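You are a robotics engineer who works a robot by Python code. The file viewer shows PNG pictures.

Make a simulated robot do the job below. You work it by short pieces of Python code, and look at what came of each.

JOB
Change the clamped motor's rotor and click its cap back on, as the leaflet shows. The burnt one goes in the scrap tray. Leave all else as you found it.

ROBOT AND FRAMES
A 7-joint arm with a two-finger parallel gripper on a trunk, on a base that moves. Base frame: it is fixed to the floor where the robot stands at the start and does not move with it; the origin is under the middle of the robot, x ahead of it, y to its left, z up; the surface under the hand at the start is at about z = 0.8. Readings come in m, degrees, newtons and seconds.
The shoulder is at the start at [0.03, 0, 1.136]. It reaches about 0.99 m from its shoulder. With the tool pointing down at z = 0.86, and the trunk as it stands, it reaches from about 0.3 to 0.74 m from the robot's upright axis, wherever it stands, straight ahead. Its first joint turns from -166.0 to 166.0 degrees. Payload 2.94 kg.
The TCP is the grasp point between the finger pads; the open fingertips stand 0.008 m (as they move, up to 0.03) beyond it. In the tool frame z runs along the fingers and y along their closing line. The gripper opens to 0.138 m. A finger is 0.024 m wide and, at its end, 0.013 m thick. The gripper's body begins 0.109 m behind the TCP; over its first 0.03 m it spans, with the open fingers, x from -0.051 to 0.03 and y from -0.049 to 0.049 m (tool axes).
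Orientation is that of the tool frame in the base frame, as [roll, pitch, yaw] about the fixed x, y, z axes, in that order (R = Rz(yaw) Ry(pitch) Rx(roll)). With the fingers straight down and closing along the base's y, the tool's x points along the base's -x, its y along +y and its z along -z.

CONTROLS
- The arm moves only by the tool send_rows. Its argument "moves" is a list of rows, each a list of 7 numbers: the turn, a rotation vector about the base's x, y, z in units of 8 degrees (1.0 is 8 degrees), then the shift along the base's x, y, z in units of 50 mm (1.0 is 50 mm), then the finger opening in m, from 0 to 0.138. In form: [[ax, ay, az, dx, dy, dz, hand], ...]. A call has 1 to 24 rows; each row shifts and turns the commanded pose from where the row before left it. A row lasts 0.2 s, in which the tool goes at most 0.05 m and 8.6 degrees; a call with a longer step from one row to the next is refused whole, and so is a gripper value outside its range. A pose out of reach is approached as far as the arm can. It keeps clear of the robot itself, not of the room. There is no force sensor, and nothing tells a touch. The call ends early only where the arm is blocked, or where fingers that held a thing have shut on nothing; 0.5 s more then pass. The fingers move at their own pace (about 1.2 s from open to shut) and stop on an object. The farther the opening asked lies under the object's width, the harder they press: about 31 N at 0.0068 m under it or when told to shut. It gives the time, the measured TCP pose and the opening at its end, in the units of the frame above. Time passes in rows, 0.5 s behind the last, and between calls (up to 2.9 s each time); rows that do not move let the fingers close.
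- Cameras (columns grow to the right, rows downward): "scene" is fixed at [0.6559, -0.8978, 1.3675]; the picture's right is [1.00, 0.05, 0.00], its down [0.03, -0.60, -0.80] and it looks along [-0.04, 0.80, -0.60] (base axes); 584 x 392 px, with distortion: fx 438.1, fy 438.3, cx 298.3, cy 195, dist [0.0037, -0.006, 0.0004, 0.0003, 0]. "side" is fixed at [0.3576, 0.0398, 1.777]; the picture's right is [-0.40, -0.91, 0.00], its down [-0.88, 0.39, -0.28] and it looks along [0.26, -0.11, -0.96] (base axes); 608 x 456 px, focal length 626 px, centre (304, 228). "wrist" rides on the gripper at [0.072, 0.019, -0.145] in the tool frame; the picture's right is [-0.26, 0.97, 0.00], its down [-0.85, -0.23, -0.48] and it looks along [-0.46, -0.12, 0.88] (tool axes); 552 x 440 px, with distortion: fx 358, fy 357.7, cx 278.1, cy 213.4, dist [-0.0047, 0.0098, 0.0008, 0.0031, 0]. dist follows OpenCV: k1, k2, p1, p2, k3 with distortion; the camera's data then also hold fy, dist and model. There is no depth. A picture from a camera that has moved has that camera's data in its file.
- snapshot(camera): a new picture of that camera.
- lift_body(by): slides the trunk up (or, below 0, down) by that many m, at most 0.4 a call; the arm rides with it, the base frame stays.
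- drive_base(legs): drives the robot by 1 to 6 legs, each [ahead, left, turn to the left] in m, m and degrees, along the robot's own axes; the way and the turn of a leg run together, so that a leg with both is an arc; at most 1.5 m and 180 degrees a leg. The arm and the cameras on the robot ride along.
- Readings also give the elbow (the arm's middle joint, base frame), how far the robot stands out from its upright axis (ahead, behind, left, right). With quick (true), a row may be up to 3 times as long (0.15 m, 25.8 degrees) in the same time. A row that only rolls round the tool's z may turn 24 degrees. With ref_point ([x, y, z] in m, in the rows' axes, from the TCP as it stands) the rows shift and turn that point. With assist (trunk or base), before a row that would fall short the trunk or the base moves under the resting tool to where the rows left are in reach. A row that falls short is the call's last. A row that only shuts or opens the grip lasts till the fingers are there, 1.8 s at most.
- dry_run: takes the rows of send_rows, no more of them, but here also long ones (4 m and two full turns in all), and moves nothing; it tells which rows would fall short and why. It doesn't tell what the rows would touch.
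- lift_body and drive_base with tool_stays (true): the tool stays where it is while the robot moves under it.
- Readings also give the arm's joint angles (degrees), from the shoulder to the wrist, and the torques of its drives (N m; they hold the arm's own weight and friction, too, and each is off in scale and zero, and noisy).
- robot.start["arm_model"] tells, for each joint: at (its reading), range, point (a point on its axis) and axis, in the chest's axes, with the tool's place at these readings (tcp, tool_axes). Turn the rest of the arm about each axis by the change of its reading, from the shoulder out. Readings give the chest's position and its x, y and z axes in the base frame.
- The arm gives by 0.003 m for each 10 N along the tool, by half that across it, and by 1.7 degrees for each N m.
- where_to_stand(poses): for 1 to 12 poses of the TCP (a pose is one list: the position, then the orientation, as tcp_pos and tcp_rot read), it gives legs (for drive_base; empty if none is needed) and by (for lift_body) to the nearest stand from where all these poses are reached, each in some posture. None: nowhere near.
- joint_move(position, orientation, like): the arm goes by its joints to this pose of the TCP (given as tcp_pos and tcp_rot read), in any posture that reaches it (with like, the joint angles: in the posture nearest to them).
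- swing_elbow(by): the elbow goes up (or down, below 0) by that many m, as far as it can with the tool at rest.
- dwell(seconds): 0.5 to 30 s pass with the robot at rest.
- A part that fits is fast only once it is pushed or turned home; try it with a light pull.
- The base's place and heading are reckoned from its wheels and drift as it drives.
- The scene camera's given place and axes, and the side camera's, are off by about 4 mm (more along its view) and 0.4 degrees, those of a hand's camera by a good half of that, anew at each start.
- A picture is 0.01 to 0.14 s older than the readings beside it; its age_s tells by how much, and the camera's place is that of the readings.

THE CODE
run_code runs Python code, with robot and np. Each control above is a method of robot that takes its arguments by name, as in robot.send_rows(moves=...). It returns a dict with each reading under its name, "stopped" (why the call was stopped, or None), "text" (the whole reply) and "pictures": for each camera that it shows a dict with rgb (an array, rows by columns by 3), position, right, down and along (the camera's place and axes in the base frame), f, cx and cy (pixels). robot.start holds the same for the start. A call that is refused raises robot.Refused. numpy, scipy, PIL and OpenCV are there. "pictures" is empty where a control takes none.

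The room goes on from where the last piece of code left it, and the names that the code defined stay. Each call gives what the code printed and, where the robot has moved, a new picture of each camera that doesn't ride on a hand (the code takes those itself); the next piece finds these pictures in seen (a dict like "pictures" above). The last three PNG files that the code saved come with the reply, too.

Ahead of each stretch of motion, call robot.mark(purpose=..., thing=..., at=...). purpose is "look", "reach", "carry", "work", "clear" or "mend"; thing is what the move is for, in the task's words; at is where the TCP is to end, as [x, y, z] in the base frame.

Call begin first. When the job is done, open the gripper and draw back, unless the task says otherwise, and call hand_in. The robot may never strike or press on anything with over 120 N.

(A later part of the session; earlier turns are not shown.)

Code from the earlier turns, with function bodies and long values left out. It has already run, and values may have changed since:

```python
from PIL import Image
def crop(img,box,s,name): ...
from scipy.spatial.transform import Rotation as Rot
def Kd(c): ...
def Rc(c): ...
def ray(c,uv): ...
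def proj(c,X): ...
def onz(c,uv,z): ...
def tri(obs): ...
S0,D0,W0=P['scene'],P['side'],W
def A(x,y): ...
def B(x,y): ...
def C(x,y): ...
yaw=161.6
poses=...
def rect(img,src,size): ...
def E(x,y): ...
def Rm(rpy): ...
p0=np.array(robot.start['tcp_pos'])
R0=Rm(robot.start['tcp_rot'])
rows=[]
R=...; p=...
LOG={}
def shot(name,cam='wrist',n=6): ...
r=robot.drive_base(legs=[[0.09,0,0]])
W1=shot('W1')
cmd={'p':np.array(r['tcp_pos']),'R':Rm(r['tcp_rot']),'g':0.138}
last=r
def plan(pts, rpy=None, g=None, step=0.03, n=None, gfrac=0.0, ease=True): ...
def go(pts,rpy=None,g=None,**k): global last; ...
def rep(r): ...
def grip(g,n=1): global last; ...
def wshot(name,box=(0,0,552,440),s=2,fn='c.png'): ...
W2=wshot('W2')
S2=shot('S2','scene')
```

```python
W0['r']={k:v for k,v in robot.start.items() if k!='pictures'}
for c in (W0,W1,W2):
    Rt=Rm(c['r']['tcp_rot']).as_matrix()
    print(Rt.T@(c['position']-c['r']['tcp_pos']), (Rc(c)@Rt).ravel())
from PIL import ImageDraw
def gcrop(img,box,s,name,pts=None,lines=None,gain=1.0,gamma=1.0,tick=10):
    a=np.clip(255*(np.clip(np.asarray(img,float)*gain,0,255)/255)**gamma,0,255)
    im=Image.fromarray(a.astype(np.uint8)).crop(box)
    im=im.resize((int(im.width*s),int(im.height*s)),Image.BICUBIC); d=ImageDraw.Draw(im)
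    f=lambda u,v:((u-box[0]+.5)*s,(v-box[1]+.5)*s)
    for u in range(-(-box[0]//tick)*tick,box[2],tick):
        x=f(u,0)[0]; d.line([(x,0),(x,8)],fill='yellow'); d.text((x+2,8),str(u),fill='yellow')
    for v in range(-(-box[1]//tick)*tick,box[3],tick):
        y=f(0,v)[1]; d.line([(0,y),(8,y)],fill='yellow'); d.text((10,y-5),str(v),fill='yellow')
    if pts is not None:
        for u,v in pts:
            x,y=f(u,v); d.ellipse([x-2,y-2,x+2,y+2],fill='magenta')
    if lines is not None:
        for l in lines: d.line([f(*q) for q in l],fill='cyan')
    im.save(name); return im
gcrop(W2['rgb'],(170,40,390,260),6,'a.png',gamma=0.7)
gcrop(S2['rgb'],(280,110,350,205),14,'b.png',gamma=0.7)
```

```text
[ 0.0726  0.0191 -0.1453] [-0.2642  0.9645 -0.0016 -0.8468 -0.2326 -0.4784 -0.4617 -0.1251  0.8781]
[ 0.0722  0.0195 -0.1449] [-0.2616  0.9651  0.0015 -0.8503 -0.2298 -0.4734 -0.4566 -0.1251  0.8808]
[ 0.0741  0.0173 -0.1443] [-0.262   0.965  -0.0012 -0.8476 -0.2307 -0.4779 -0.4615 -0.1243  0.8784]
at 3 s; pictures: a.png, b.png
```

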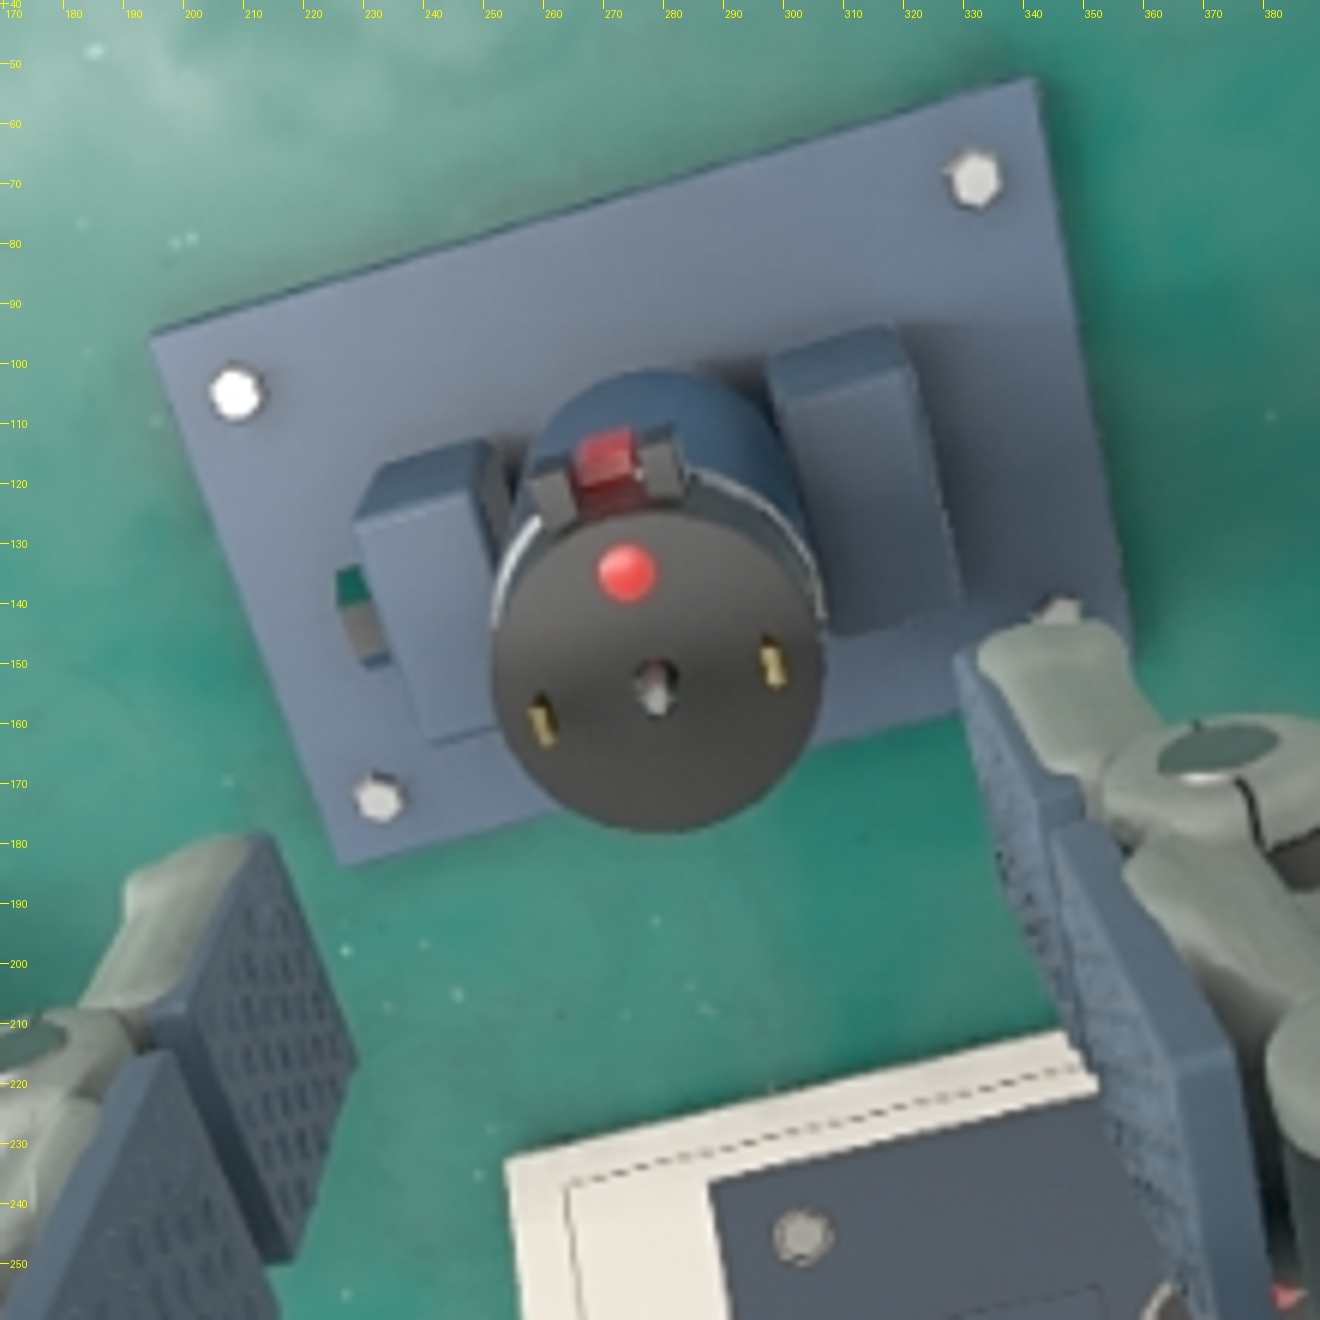

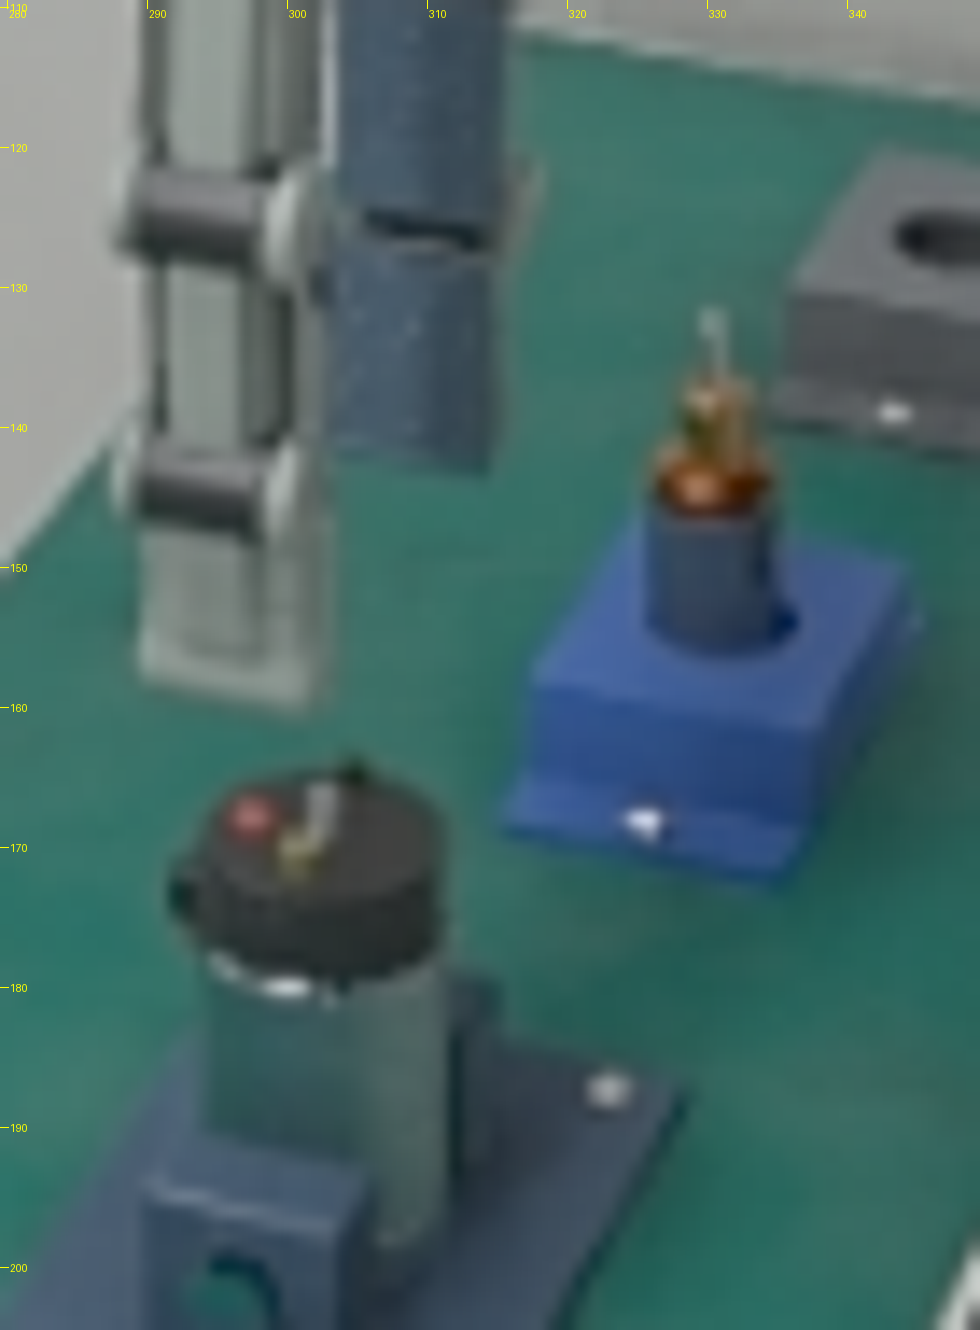

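```python
gcrop(W1['rgb'],(295,110,485,250),7,'a.png',gamma=0.7)
gcrop(W1['rgb'],(80,200,170,310),8,'b.png',gamma=0.7)
gcrop(W2['rgb'],(420,20,552,135),9,'c.png',gamma=0.7)
```

```text
at 3 s; pictures: a.png, b.png, c.png
```

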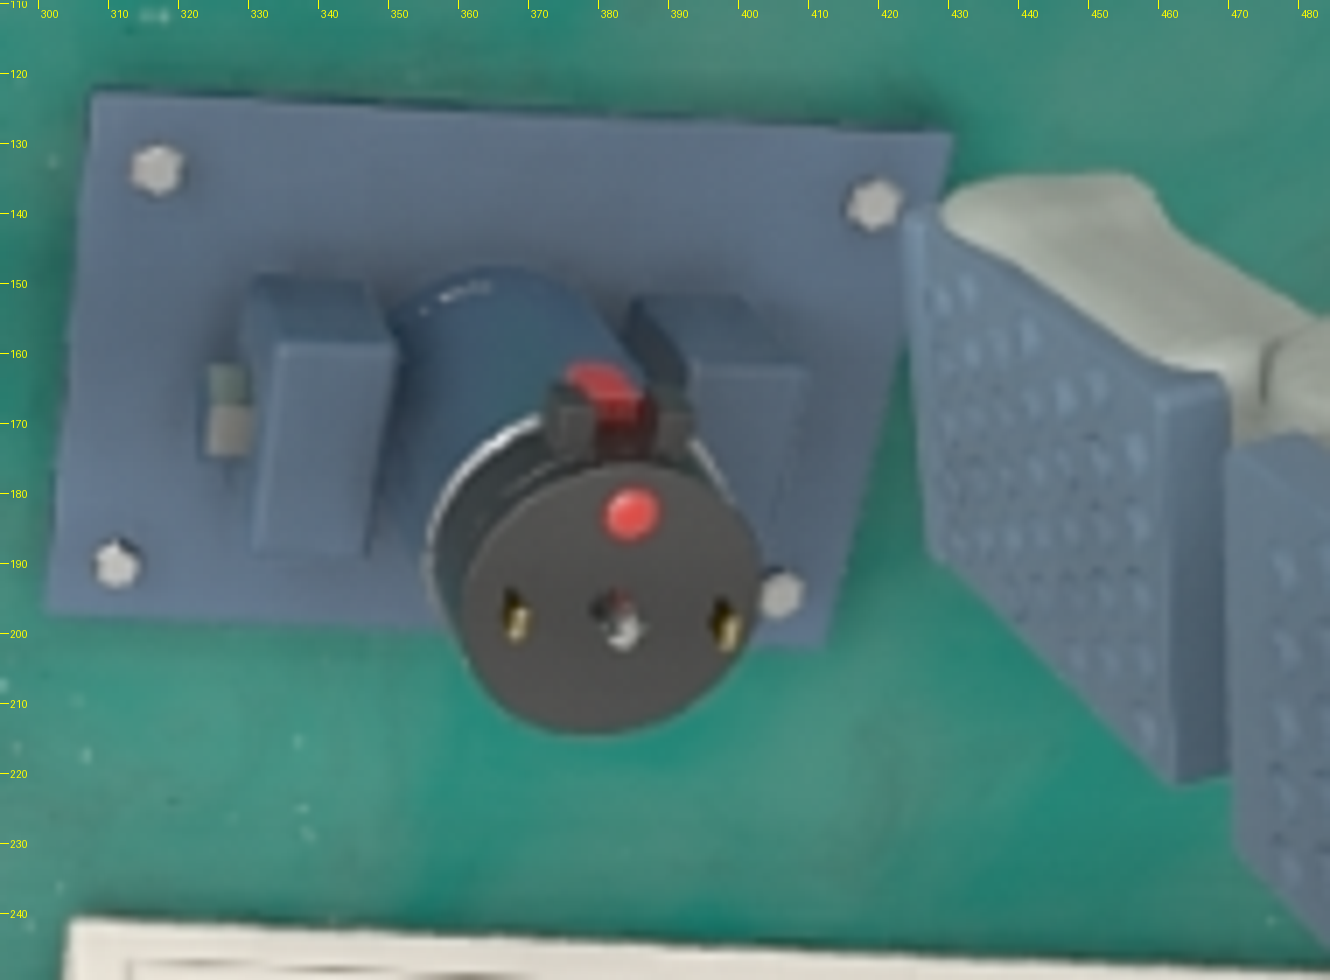

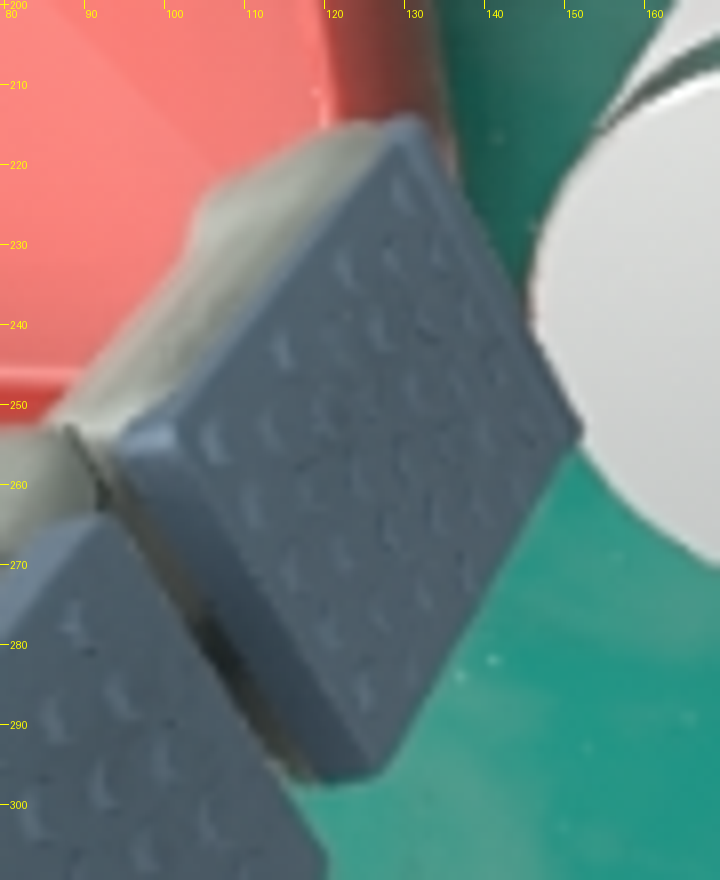

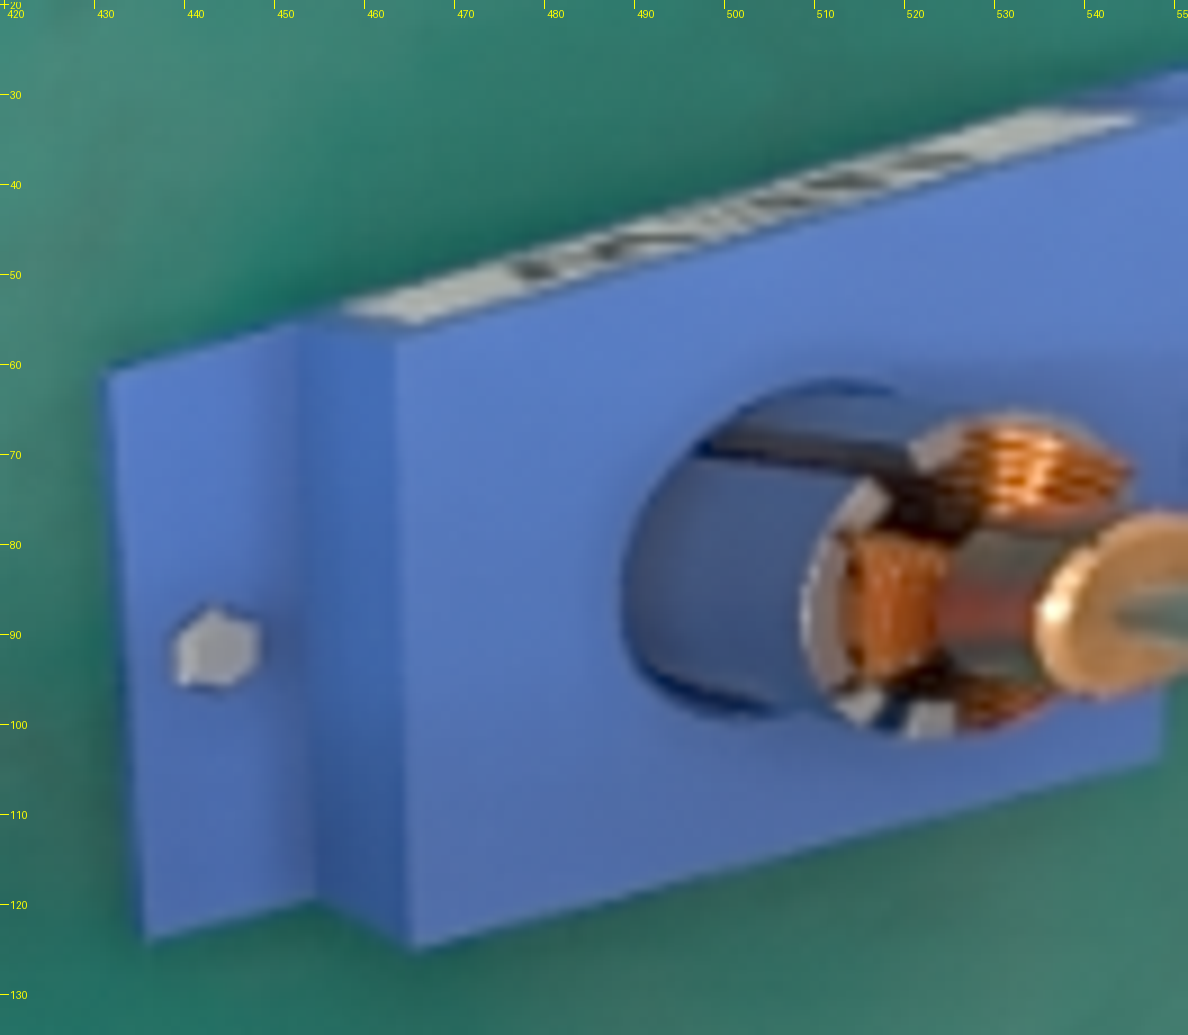

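```python
from scipy.optimize import least_squares
def G(x0,y0,s): return lambda x,y:(x0+x/s-.5,y0+y/s-.5)
LOG['W0']=W0
OBS={}  # view -> {point:(uv,sigma)}
def add(view,sig=0.4,**k):
    for n,uv in k.items(): OBS.setdefault(view,{})[n]=(np.array(uv,float),sig)
g=G(170,40,6); add('W2',bNR=g(236,395),bNL=g(975,179),bFR=g(379,800),dot=g(626,572),pNR=g(150,340),pNL=g(1034,80),pFR=g(339,866),hole=g(657,680),otip=g(657,702),lf=g(503,1160),lb=g(802,1237))
FING=[] # (uv, gap, sx, sy, zname)
FING+=[(g(270,834),.0597,1,-1,'t60'),(g(360,1064),.0597,-1,-1,'t60'),(g(184,1022),.0597,1,-1,'u60'),(g(292,1264),.0597,-1,-1,'u60'),(g(951,653),.0597,1,1,'t60'),(g(1043,808),.0597,1,1,'u60')]
g=G(420,20,9); add('W2',bb=g(217,650),kNR=g(397,342),kFR=g(414,950))
g=G(295,110,7); add('W1',bNR=g(157,170),bNL=g(873,205),bFR=g(116,564),bFL=g(781,595),dot=g(631,513),pNR=g(92,94),pNL=g(955,134),pFR=g(44,613),pFL=g(826,646),hole=g(615,612),otip=g(623,634),lf=g(70,917))
add('W1',lb=C(691,526))
FING+=[(g(903,213),.138,1,1,'t138'),(g(927,556),.138,-1,1,'t138'),(g(1162,400),.138,1,1,'u138'),(g(1171,786),.138,-1,1,'u138')]
g=G(80,200,8); FING+=[(g(415,112),.138,1,-1,'t138'),(g(586,430),.138,-1,-1,'t138'),(g(170,440),.138,1,-1,'u138'),(g(380,778),.138,-1,-1,'u138')]
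g=G(310,190,6); add('W0',bNR=g(146,143),bNL=g(695,166),bFR=g(107,415),bFL=g(623,436),dot=g(517,478),pNR=g(97,85),pNL=g(754,115),pFR=g(52,446),pFL=g(655,467),otip=g(516,569),lf=g(62,657),lb=g(287,789))
add('W0',bb=C(973,499))
g=G(280,110,14); add('scene',0.3,dot=g(251,817),otip=g(322,790),bFL=g(608,1088),bb=g(644,820),gb=g(893,412),ntip=g(712,315),kNR=g(533,675),kFR=g(808,725),kFL=g(908,570),pFL=g(688,1088))
g=G(270,115,10); add('scene',0.3,bNR=g(110,930),gh=g(784,120),gNR=g(668,158),gFR=g(848,183),gFL=g(903,88),gNL=g(727,61))
add('scene',0.5,lf=B(446,1015))
g=G(100,170,5); add('side',0.3,dot=g(1222,147),bNR=g(1368,257),bNL=g(1060,286),bFR=g(1346,84),bFL=g(1042,111),bb=g(797,195),bb2=g(566,215),gb=g(337,236),gb2=g(101,257),gh=g(209,232),kNR=g(774,253),kFR=g(765,106),kFL=g(580,124),kNL=g(587,269),gNR=g(305,297),gFR=g(302,150),gFL=g(114,167),gNL=g(116,314),pNR=g(1400,286),pNL=g(1031,319),pFR=g(1369,59),pFL=g(1013,92))
add('side',0.5,lf=A(1259,603),ntip=A(733,793))
g=G(280,110,14)
SF=[('W2',g(488,476),.0597,-1,1,'t60'),('W2',g(325,453),.0597,1,1,'t60')] # finger points in scene
SAMEZ=[['bNR','bNL','bFR','bFL'],['pNR','pNL','pFR','pFL'],['kNR','kFR','kFL','kNL'],['gNR','gFR','gFL','gNL','gh'],['bb','bb2','gb','gb2']]
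M0R=Rot.from_matrix(np.array([[-0.2626,0.9649,0],[-0.8482,-0.231,-0.4766],[-0.46,-0.125,0.879]]).T); M0p=np.array([0.0722,0.019,-0.145])
def mk(c,p,R):
    d={k:c[k] for k in('f','fy','cx','cy','dist') if k in c}; M=R.as_matrix(); d.update(position=p,right=M[:,0],down=M[:,1],along=M[:,2]); 
    if 'rgb' in c: d['rgb']=c['rgb']
    return d
rv=lambda v:Rot.from_rotvec(np.radians(v))
def BA(verbose=True):
    global PT,CAM,TOOL,MT,FZ
    wv=[v for v in OBS if v[0]=='W']; base={'scene':S0,'side':D0,**{v:LOG[v] for v in wv}}
    names=sorted({n for v in OBS for n in OBS[v]}); names=[n for n in names if sum(n in OBS[v] for v in OBS)>1]
    X0={n:tri([(base[v],OBS[v][n][0]) for v in OBS if n in OBS[v]])[0] for n in names}
    zn=sorted({f[4][1:] for f in FING})
    def unpack(x):
        i=0
        def t(n):
            nonlocal i; i+=n; return x[i-n:i]
        mg,me,se,de=t(6),t(6),t(6),t(6); hw,pl=t(2); tz=dict(zip(zn,t(len(zn))))
        te={v:t(6) for v in wv}; X={n:X0[n]+t(3)/1000 for n in names}
        return mg,me,se,de,hw,pl,tz,te,X
    def f(x,out=False):
        mg,me,se,de,hw,pl,tz,te,X=unpack(x); res=[mg[:3]/.4,mg[3:]/.2,me[:3]/2.5,me[3:]/.25,se[:3]/5,se[3:]/.45,de[:3]/5,de[3:]/.45,[hw/1.]]
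        Mg=(M0p+mg[:3]/1000,rv(mg[3:])*M0R); Mt=(Mg[0]+me[:3]/1000,rv(me[3:])*Mg[1])
        cams={};tool={}
        for v,e in(('scene',se),('side',de)): cams[v]=mk(base[v],base[v]['position']+e[:3]/1000,rv(e[3:])*Rot.from_matrix(Rc(base[v]).T))
        for v in wv:
            c=base[v];e=te[v]; p=np.array(c['r']['tcp_pos'])+e[:3]/1000;R=rv(e[3:])*Rm(c['r']['tcp_rot']); tool[v]=(p,R)
            k=np.array([4,4,1.]) if v=='W0' else 1; kr=np.array([1,1,3.]) if v=='W0' else 1
            res+=[e[:3]/SIG[0]/k,e[3:]/SIG[1]/kr,(p+R.apply(Mg[0])-c['position'])*1000/SIG[2]/k,(R*Mg[1]*Rot.from_matrix(Rc(c).T).inv()).as_rotvec(degrees=True)/SIG[3]/kr]
            cams[v]=mk(c,p+R.apply(Mt[0]),R*Mt[1])
        rr={}
        for v in OBS:
            ns=[n for n in OBS[v] if n in X]; e=proj(cams[v],[X[n] for n in ns])-np.array([OBS[v][n][0] for n in ns]); rr[v]=dict(zip(ns,e))
            res.append((e/np.array([OBS[v][n][1] for n in ns])[:,None]).ravel())
        ct=mk(W0,*Mt)
        fp=lambda gap,sx,sy,z:[sx*(12+hw)/1000,sy*gap/2,(25+tz[z[1:]]-(28+pl)*(z[0]=='u'))/1000]
        e=proj(ct,[fp(*q[1:]) for q in FING])-np.array([q[0] for q in FING]); res.append(e.ravel()/.6); rr['fing']=dict(enumerate(e))
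        for q in SF:
            p,R=tool[q[0]]; res.append((proj(cams['scene'],p+R.apply(fp(*q[2:])))[0]-q[1])/.5)
        for s in SAMEZ:
            z=np.array([X[n][2] for n in s if n in X]); res.append((z-z.mean())/.0001)
        if out: return X,cams,tool,ct,rr,(me,se,de,12+hw,28+pl,{k:round(25+v,1) for k,v in tz.items()})
        return np.concatenate([np.ravel(a) for a in res])
    n=26+len(zn)+6*len(wv)+3*len(names)
    s=least_squares(f,np.zeros(n),loss='soft_l1',f_scale=2,max_nfev=25)
    PT,CAM,TOOL,MT,rr,FZ=f(s.x,True)
    if verbose:
        print('cost',s.cost,len(s.fun),n); print(FZ)
        for v in rr: print(v,'rms',np.sqrt(np.mean(np.array(list(rr[v].values()))**2)).round(2),{k:e.round(1) for k,e in rr[v].items() if np.abs(e).max()>0.9})
        for v in TOOL: print(v,TOOL[v][0],TOOL[v][1].as_euler('xyz',degrees=True).round(2))
SIG=[.7,.15,.6,.12]
BA()
for n in PT: print(n,PT[n])
print('centre',np.mean([PT[n] for n in SAMEZ[0]],0),np.mean([PT[n] for n in SAMEZ[1]],0))
for a,b in(('bNR','bNL'),('pNR','pNL'),('pFR','pFL')): d=PT[b]-PT[a]; print(np.degrees(np.arctan2(d[0],d[1])),np.linalg.norm(d))
d=PT['hole']-PT['dot'];print(np.degrees(np.arctan2(d[1],d[0])))
```

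```text
cost 72.83665036954126 267 118
(array([-1.7825,  0.5762, -0.3265, -0.3027,  0.4505,  0.0064]), array([ 0.5525,  1.8771,  2.6919,  0.1208,  0.1432, -0.0849]), array([ 3.8743, -3.4345, -4.5119,  0.0245,  0.2457,  0.1005]), np.float64(11.497484020801021), np.float64(34.072027997554684), {'138': np.float64(6.3), '60': np.float64(25.5)})
W2 rms 0.14 {}
W1 rms 0.19 {}
W0 rms 0.15 {}
scene rms 0.3 {}
side rms 0.19 {}
fing rms 1.21 {2: array([ 2.1, -1.1]), 3: array([2. , 1.6]), 5: array([-3.9,  0.2]), 7: array([ 0.8, -2.5]), 8: array([-1.1,  0.5]), 9: array([-0.2,  1. ]), 11: array([-1.1, -0.9])}
W2 [ 0.6289 -0.1482  0.9549] [-179.73   -0.32  161.63]
W1 [ 0.5543 -0.2161  1.0047] [-179.95    0.04  179.81]
W0 [ 0.4646 -0.215   1.0052] [-179.98    0.03  179.84]
bFL [ 0.6718 -0.1083  0.8098]
bFR [ 0.6406 -0.2029  0.8098]
bNL [ 0.6152 -0.0898  0.8098]
bNR [ 0.5842 -0.1842  0.8098]
bb [ 0.6784 -0.025   0.8065]
dot [ 0.6169 -0.1427  0.8815]
gFL [0.7691 0.1725 0.824 ]
gFR [0.7506 0.1158 0.824 ]
gNL [0.7226 0.1878 0.824 ]
gNR [0.7043 0.1314 0.824 ]
gb [0.725  0.1168 0.8065]
gh [0.7364 0.1521 0.824 ]
hole [ 0.6281 -0.1462  0.8831]
kFL [0.7226 0.0308 0.8246]
kFR [ 0.7043 -0.0254  0.8246]
kNR [ 0.6576 -0.0096  0.8246]
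lb [ 0.7279 -0.1861  0.8271]
lf [ 0.7018 -0.2244  0.8053]
ntip [0.6853 0.0097 0.8833]
otip [ 0.6283 -0.1466  0.8887]
pFL [ 0.6837 -0.1021  0.8064]
pFR [ 0.6467 -0.215   0.8064]
pNL [ 0.6097 -0.0775  0.8064]
pNR [ 0.5724 -0.1902  0.8064]
centre [ 0.628  -0.1463  0.8098] [ 0.6281 -0.1462  0.8064]
18.193454159732127 0.09933477495040824
18.282186739190013 0.11867289725734632
18.14139418031182 0.11878104984728687
-17.680049549576808
at 3 s; pictures: none, as the robot has not moved
```

```python
import inspect
def BA(verbose=True):
    global PT,CAM,TOOL,MT,FZ,MG
    wv=[v for v in OBS if v[0]=='W']; base={'scene':S0,'side':D0,**{v:LOG[v] for v in wv}}
    names=sorted({n for v in OBS for n in OBS[v]}); names=[n for n in names if sum(n in OBS[v] for v in OBS)>1]
    X0={n:tri([(base[v],OBS[v][n][0]) for v in OBS if n in OBS[v]])[0] for n in names}
    zn=sorted({f[4][1:] for f in FING})
    def unpack(x):
        i=0
        def t(n):
            nonlocal i; i+=n; return x[i-n:i]
        mg,me,se,de=t(6),t(6),t(6),t(6); hw,pl=t(2); tz={z:t(3) for z in zn}
        te={v:t(6) for v in wv}; X={n:X0[n]+t(3)/1000 for n in names}
        return mg,me,se,de,hw,pl,tz,te,X
    def f(x,out=False):
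        mg,me,se,de,hw,pl,tz,te,X=unpack(x); res=[mg[:3]/.4,mg[3:]/.2,me[:3]/2.5,me[3:]/.25,se[:3]/5,se[3:]/.45,de[:3]/5,de[3:]/.45,[hw/1.]]+[tz[z][1:]/[1.5,3] for z in zn]
        Mg=(M0p+mg[:3]/1000,rv(mg[3:])*M0R); Mt=(Mg[0]+me[:3]/1000,rv(me[3:])*Mg[1])
        cams={};tool={}
        for v,e in(('scene',se),('side',de)): cams[v]=mk(base[v],base[v]['position']+e[:3]/1000,rv(e[3:])*Rot.from_matrix(Rc(base[v]).T))
        for v in wv:
            c=base[v];e=te[v]; p=np.array(c['r']['tcp_pos'])+e[:3]/1000;R=rv(e[3:])*Rm(c['r']['tcp_rot']); tool[v]=(p,R)
            k=np.array([4,4,1.]) if v=='W0' else 1; kr=np.array([1,1,3.]) if v=='W0' else 1
            res+=[e[:3]/SIG[0]/k,e[3:]/SIG[1]/kr,(p+R.apply(Mg[0])-c['position'])*1000/SIG[2]/k,(R*Mg[1]*Rot.from_matrix(Rc(c).T).inv()).as_rotvec(degrees=True)/SIG[3]/kr]
            cams[v]=mk(c,p+R.apply(Mt[0]),R*Mt[1])
        rr={}
        for v in OBS:
            ns=[n for n in OBS[v] if n in X]; e=proj(cams[v],[X[n] for n in ns])-np.array([OBS[v][n][0] for n in ns]); rr[v]=dict(zip(ns,e))
            res.append((e/np.array([OBS[v][n][1] for n in ns])[:,None]).ravel())
        ct=mk(W0,*Mt)
        def fp(gap,sx,sy,z):
            a=tz[z[1:]];u=z[0]=='u'
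            return [sx*(12+hw)/1000,sy*(gap+(a[1]+a[2]*u)/1000)/2,(25+a[0]-(34+pl)*u)/1000]
        e=proj(ct,[fp(*q[1:]) for q in FING])-np.array([q[0] for q in FING]); res.append(e.ravel()/.6); rr['fing']=dict(enumerate(e))
        for q in SF:
            p,R=tool[q[0]]; res.append((proj(cams['scene'],p+R.apply(fp(*q[2:])))[0]-q[1])/.5)
        for s in SAMEZ:
            z=np.array([X[n][2] for n in s if n in X]); res.append((z-z.mean())/.0001)
        if out: return X,cams,tool,ct,rr,(me,se,de,12+hw,34+pl,{k:(v+[25,0,0]).round(1) for k,v in tz.items()}),Mg
        return np.concatenate([np.ravel(a) for a in res])
    n=26+3*len(zn)+6*len(wv)+3*len(names)
    s=least_squares(f,np.zeros(n),loss='soft_l1',f_scale=2,max_nfev=25)
    PT,CAM,TOOL,MT,rr,FZ,MG=f(s.x,True)
    if verbose:
        print('cost',s.cost,len(s.fun),n); print(FZ)
        for v in rr: print(v,'rms',np.sqrt(np.mean(np.array(list(rr[v].values()))**2)).round(2),{k:e.round(1) for k,e in rr[v].items() if np.abs(e).max()>0.9})
        for v in TOOL: print(v,TOOL[v][0],TOOL[v][1].as_euler('xyz',degrees=True).round(2))
BA()
for n in ('dot','hole','otip','ntip','gh','kNR','pNR','lf'): print(n,PT[n])
MC=np.mean([PT[n] for n in SAMEZ[0]+SAMEZ[1]],0);print(MC)
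def circ(c,z,r,n=60): 
    t=np.linspace(0,2*np.pi,n); return np.c_[c[0]+r*np.cos(t),c[1]+r*np.sin(t),np.full(n,z)]
zt=PT['dot'][2]
cs=[circ(MC,zt,.0172),circ(MC,zt-.014,.018)]
gcrop(W1['rgb'],(340,140,420,225),10,'a.png',gamma=0.6,pts=np.vstack([proj(CAM['W1'],c) for c in cs]))
gcrop(W0['rgb'],(355,225,425,300),10,'c.png',gamma=0.6,pts=np.vstack([proj(CAM['W0'],c) for c in cs]))
gcrop(S2['rgb'],(285,155,320,190),22,'b.png',gamma=0.6,pts=np.vstack([proj(CAM['scene'],c) for c in cs]))
```

```text
cost 45.73315359821061 271 122
(array([ 0.452 ,  1.152 ,  0.0481, -0.22  ,  0.1961, -0.0032]), array([-0.0345, -0.3742,  1.2064,  0.196 ,  0.0967, -0.108 ]), array([ 1.2282, -1.4023, -1.0327, -0.0218,  0.1868,  0.1274]), np.float64(11.767545986206692), np.float64(33.31046916360567), {'138': array([8.5, 1.6, 2.1]), '60': array([28.3,  0.7,  3.3])})
W2 rms 0.14 {}
W1 rms 0.2 {}
W0 rms 0.17 {}
scene rms 0.29 {}
side rms 0.18 {}
fing rms 0.61 {2: array([-0.3, -1.1]), 3: array([-0.2,  1.3]), 5: array([-0.9, -1.1]), 7: array([ 0.3, -1.3])}
W2 [ 0.6292 -0.148   0.955 ] [-179.74   -0.35  161.64]
W1 [ 0.5541 -0.2162  1.0047] [-179.94   -0.02  179.82]
W0 [ 0.4638 -0.2151  1.005 ] [-179.97   -0.03  179.85]
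dot [ 0.6167 -0.1423  0.8797]
hole [ 0.6279 -0.1458  0.8815]
otip [ 0.6282 -0.1461  0.8871]
ntip [0.6856 0.011  0.8814]
gh [0.7369 0.1542 0.8221]
kNR [ 0.6577 -0.0085  0.8227]
pNR [ 0.5721 -0.1902  0.8046]
lf [ 0.7023 -0.2247  0.8039]
[ 0.6281 -0.146   0.8062]
at 3 s; pictures: a.png, c.png, b.png
```

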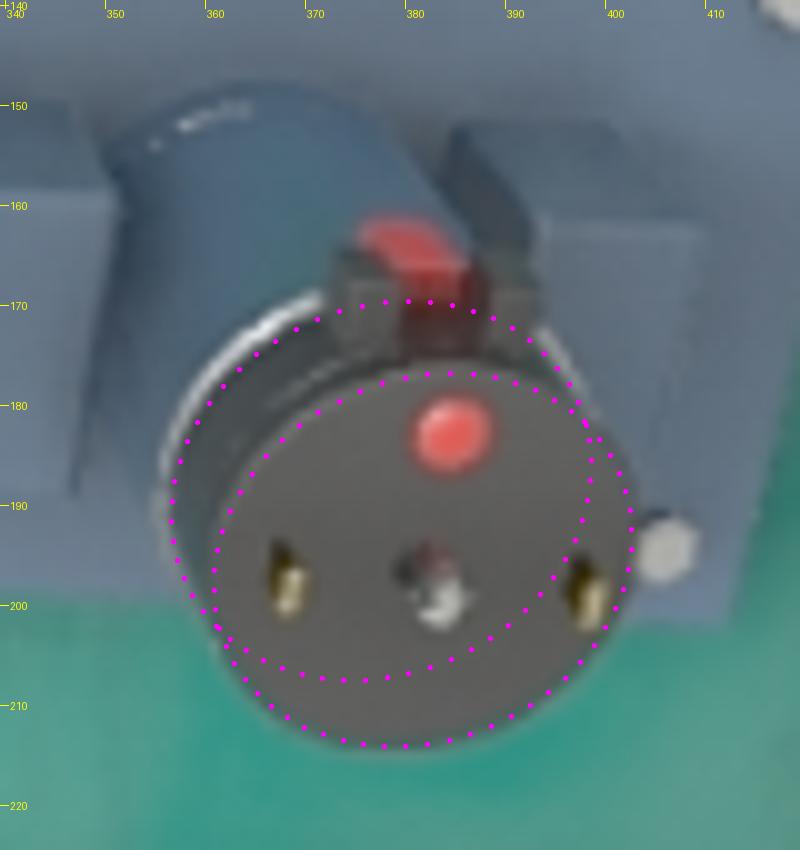

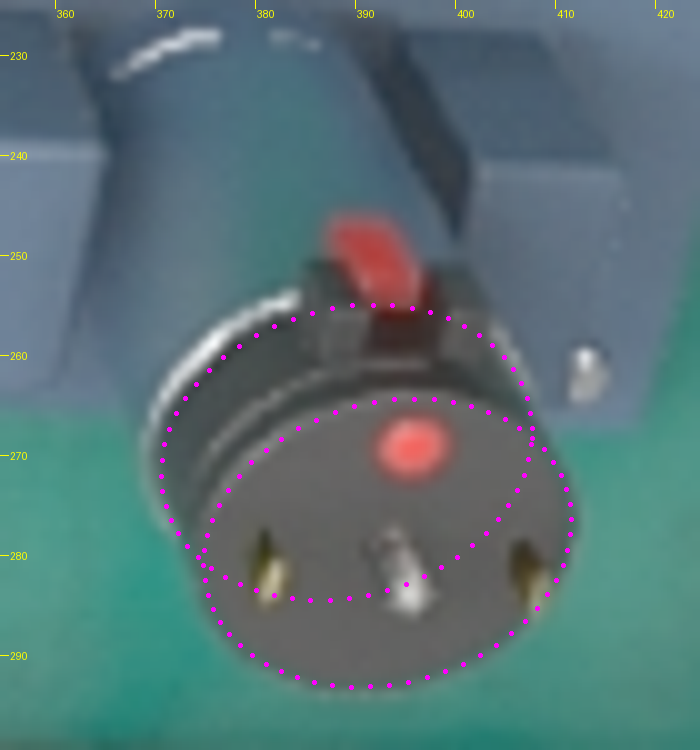

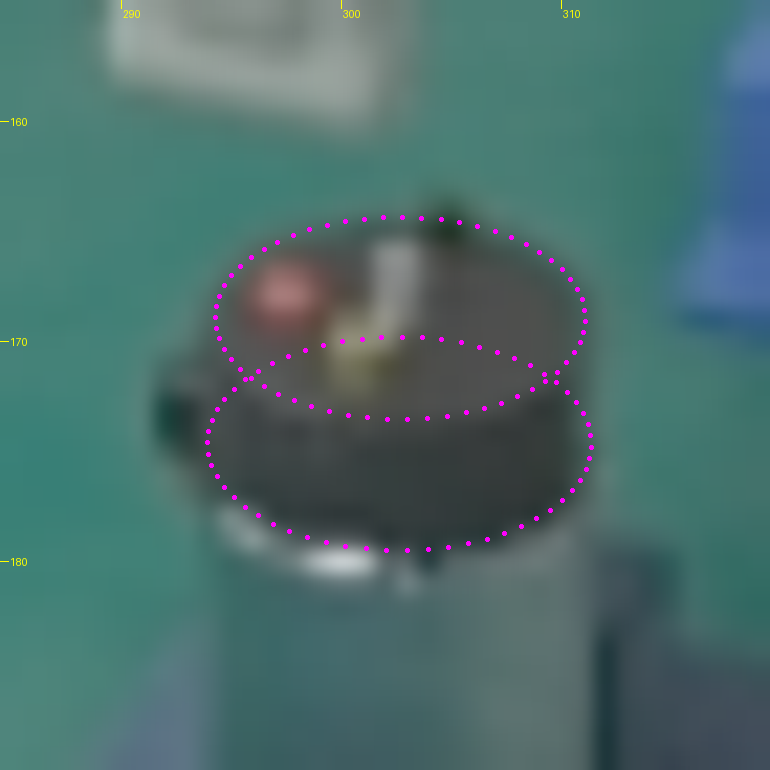

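```python
ORI=[179.9,0.2,161.8]
robot.mark(purpose='reach',thing="motor's cap",at=[0.628,-0.146,0.898])
go([[0.628,-0.1452,0.898]],ORI,0.046,step=0.018)
W3=wshot('W3')
gcrop(W3['rgb'],(170,40,400,260),6,'a.png',gamma=0.7)
S3=shot('S3','scene');gcrop(S3['rgb'],(275,135,335,205),14,'b.png',gamma=0.7)
def toolfromcam(c):
    R=Rot.from_matrix(Rc(c).T)*MG[1].inv(); return c['position']-R.apply(MG[0]),R.as_euler('xyz',degrees=True).round(2)
print(toolfromcam(W3))
```

```text
t 4.4 stopped None cmd [ 0.628  -0.1452  0.898 ] tcp [0.6272, -0.1456, 0.8966] [-179.9, -0.1, 161.6] grip 0.0456 
  q [4.3, 40.3, -15.6, 95.7, 13.9, 45.7, -7.9] tau [0.18, -23.98, -1.19, -3.45, -0.02, 0.0, 0.1] chest [0.0907, -0.0007, 1.1354]
(array([ 0.6265, -0.1453,  0.8963]), array([-179.88,    0.11,  161.6 ]))
at 4 s; pictures: scene, side, c.png, a.png, b.png
```

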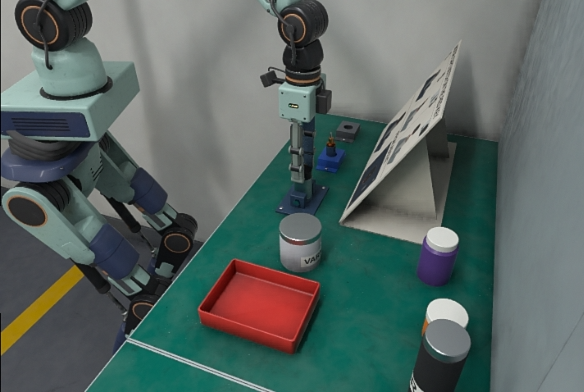

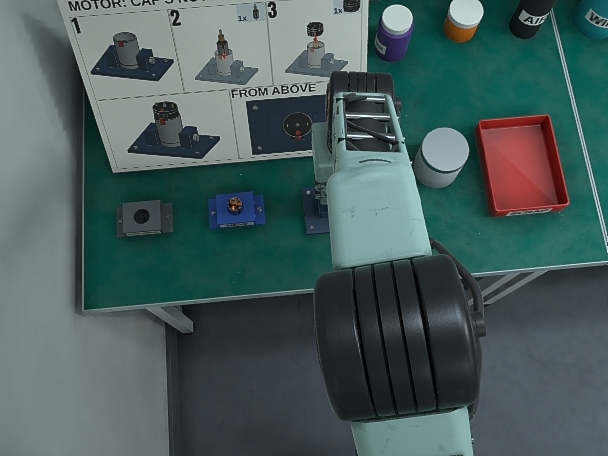

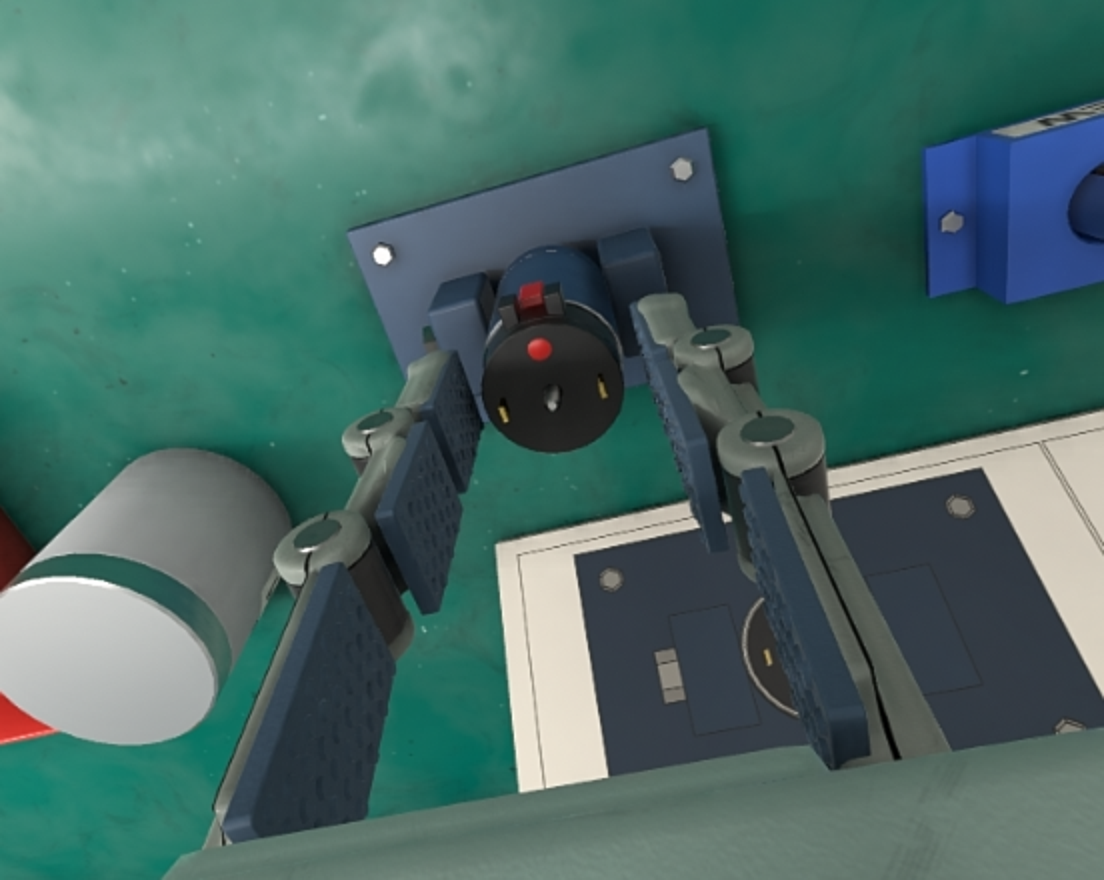

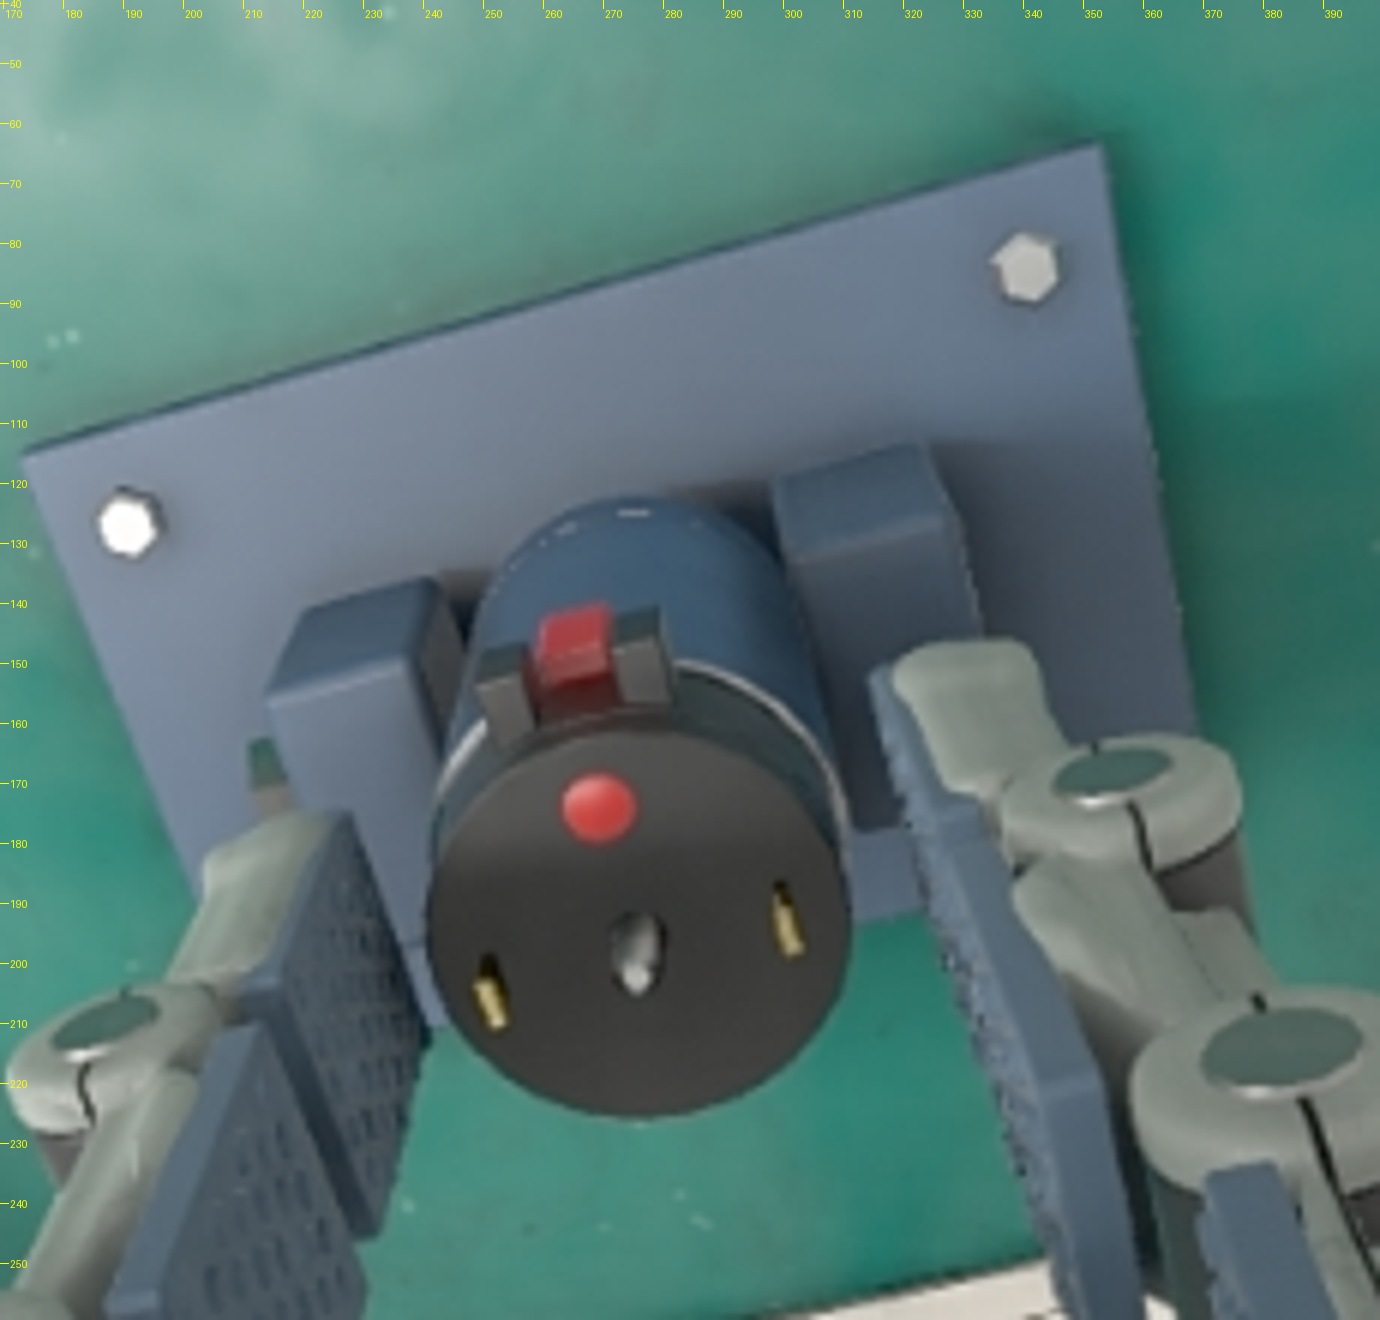

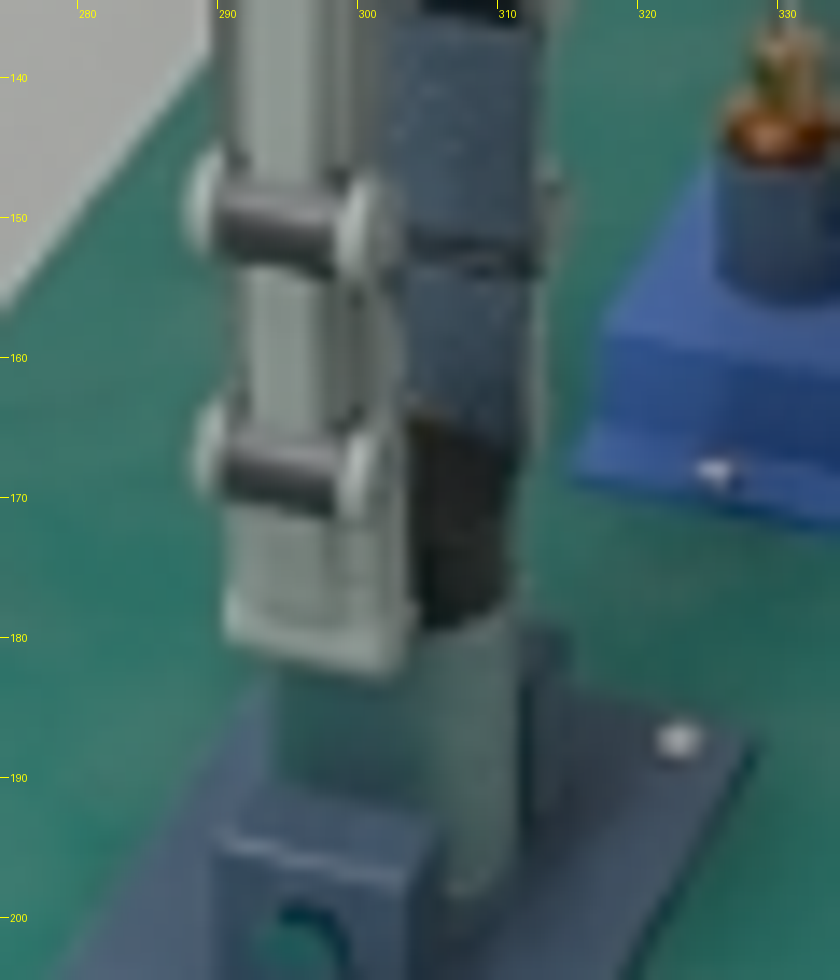

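```python
g=G(170,40,6); add('W3',bNR=g(129,525),bNL=g(1027,269),dot=g(599,807),pNR=g(19,459),pNL=g(1102,147),otip=g(637,978),bb=C(951,222),lf=C(496,544),lb=C(610,579),kNR=C(1010,142),kFR=C(1006,303))
FING+=[(g(347,813),.0456,1,-1,'t46'),(g(434,1042),.0456,-1,-1,'t46'),(g(274,992),.0456,1,-1,'u46'),(g(378,1240),.0456,-1,-1,'u46'),(g(868,670),.0456,1,1,'t46'),(g(942,822),.0456,1,1,'u46')]
BA()
for n in ('dot','hole','otip','ntip','gh','kNR','pNR','lf'): print(n,PT[n])
MC=np.mean([PT[n] for n in SAMEZ[0]+SAMEZ[1]],0);print(MC)
p,R=TOOL['W3'];print('cap top in tool',R.inv().apply(np.r_[MC[:2],PT['dot'][2]]-p))
```

```text
cost 56.94556018335996 319 131
(array([ 0.2252,  1.0448,  0.152 , -0.2535,  0.2637,  0.0051]), array([-0.0023, -0.5505,  1.5565,  0.1486,  0.1184, -0.1052]), array([ 1.0836, -1.3343, -1.0933, -0.0277,  0.2044,  0.1366]), np.float64(11.729180473073841), np.float64(33.36651312025968), {'138': array([8.7, 1.6, 2.1]), '46': array([29.6,  0.8,  3.3]), '60': array([28.6,  0.7,  3.3])})
W2 rms 0.17 {}
W1 rms 0.2 {}
W0 rms 0.18 {}
scene rms 0.29 {}
side rms 0.18 {}
W3 rms 0.18 {}
fing rms 0.59 {2: array([-0.2, -1. ]), 3: array([-0.2,  1.3]), 5: array([-0.8, -1.1]), 7: array([ 0.3, -1.4]), 10: array([0.9, 0.9])}
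W2 [ 0.6291 -0.1482  0.9548] [-179.7    -0.39  161.65]
W1 [ 0.554  -0.2163  1.0047] [-179.92   -0.07  179.82]
W0 [ 0.4636 -0.2153  1.005 ] [-179.96   -0.06  179.84]
W3 [ 0.6271 -0.1452  0.8968] [-179.95    0.06  161.6 ]
dot [ 0.6165 -0.1424  0.8792]
hole [ 0.6276 -0.1459  0.8811]
otip [ 0.628  -0.1463  0.8866]
ntip [0.6855 0.011  0.8807]
gh [0.7368 0.1543 0.8211]
kNR [ 0.6574 -0.0085  0.8217]
pNR [ 0.5717 -0.1904  0.804 ]
lf [ 0.7025 -0.2248  0.803 ]
[ 0.6278 -0.1461  0.8056]
cap top in tool [-0.001  -0.0006  0.0176]
at 4 s; pictures: none, as the robot has not moved
```

```python
go([cmd['p']+[0.0005,-0.0007,0.0008]],g=0.025,n=3)
W4=wshot('W4')
gcrop(W4['rgb'],(170,40,400,260),6,'a.png',gamma=0.7)
S4=shot('S4','scene');gcrop(S4['rgb'],(275,135,335,205),14,'b.png',gamma=0.7)
print(toolfromcam(W4))
```

```text
t 5.6 stopped None cmd [ 0.6285 -0.1459  0.8988] tcp [0.6261, -0.145, 0.8977] [-179.9, -0.2, 161.6] grip 0.0359 
  q [4.4, 40.3, -15.6, 95.6, 13.9, 46.0, -8.0] tau [0.53, -26.6, -1.38, -4.91, 0.08, -0.52, 0.06] chest [0.0906, -0.0006, 1.1353]
(array([ 0.6284, -0.1455,  0.8994]), array([-179.85,    0.  ,  161.62]))
at 6 s; pictures: scene, side, c.png, a.png, b.png
```

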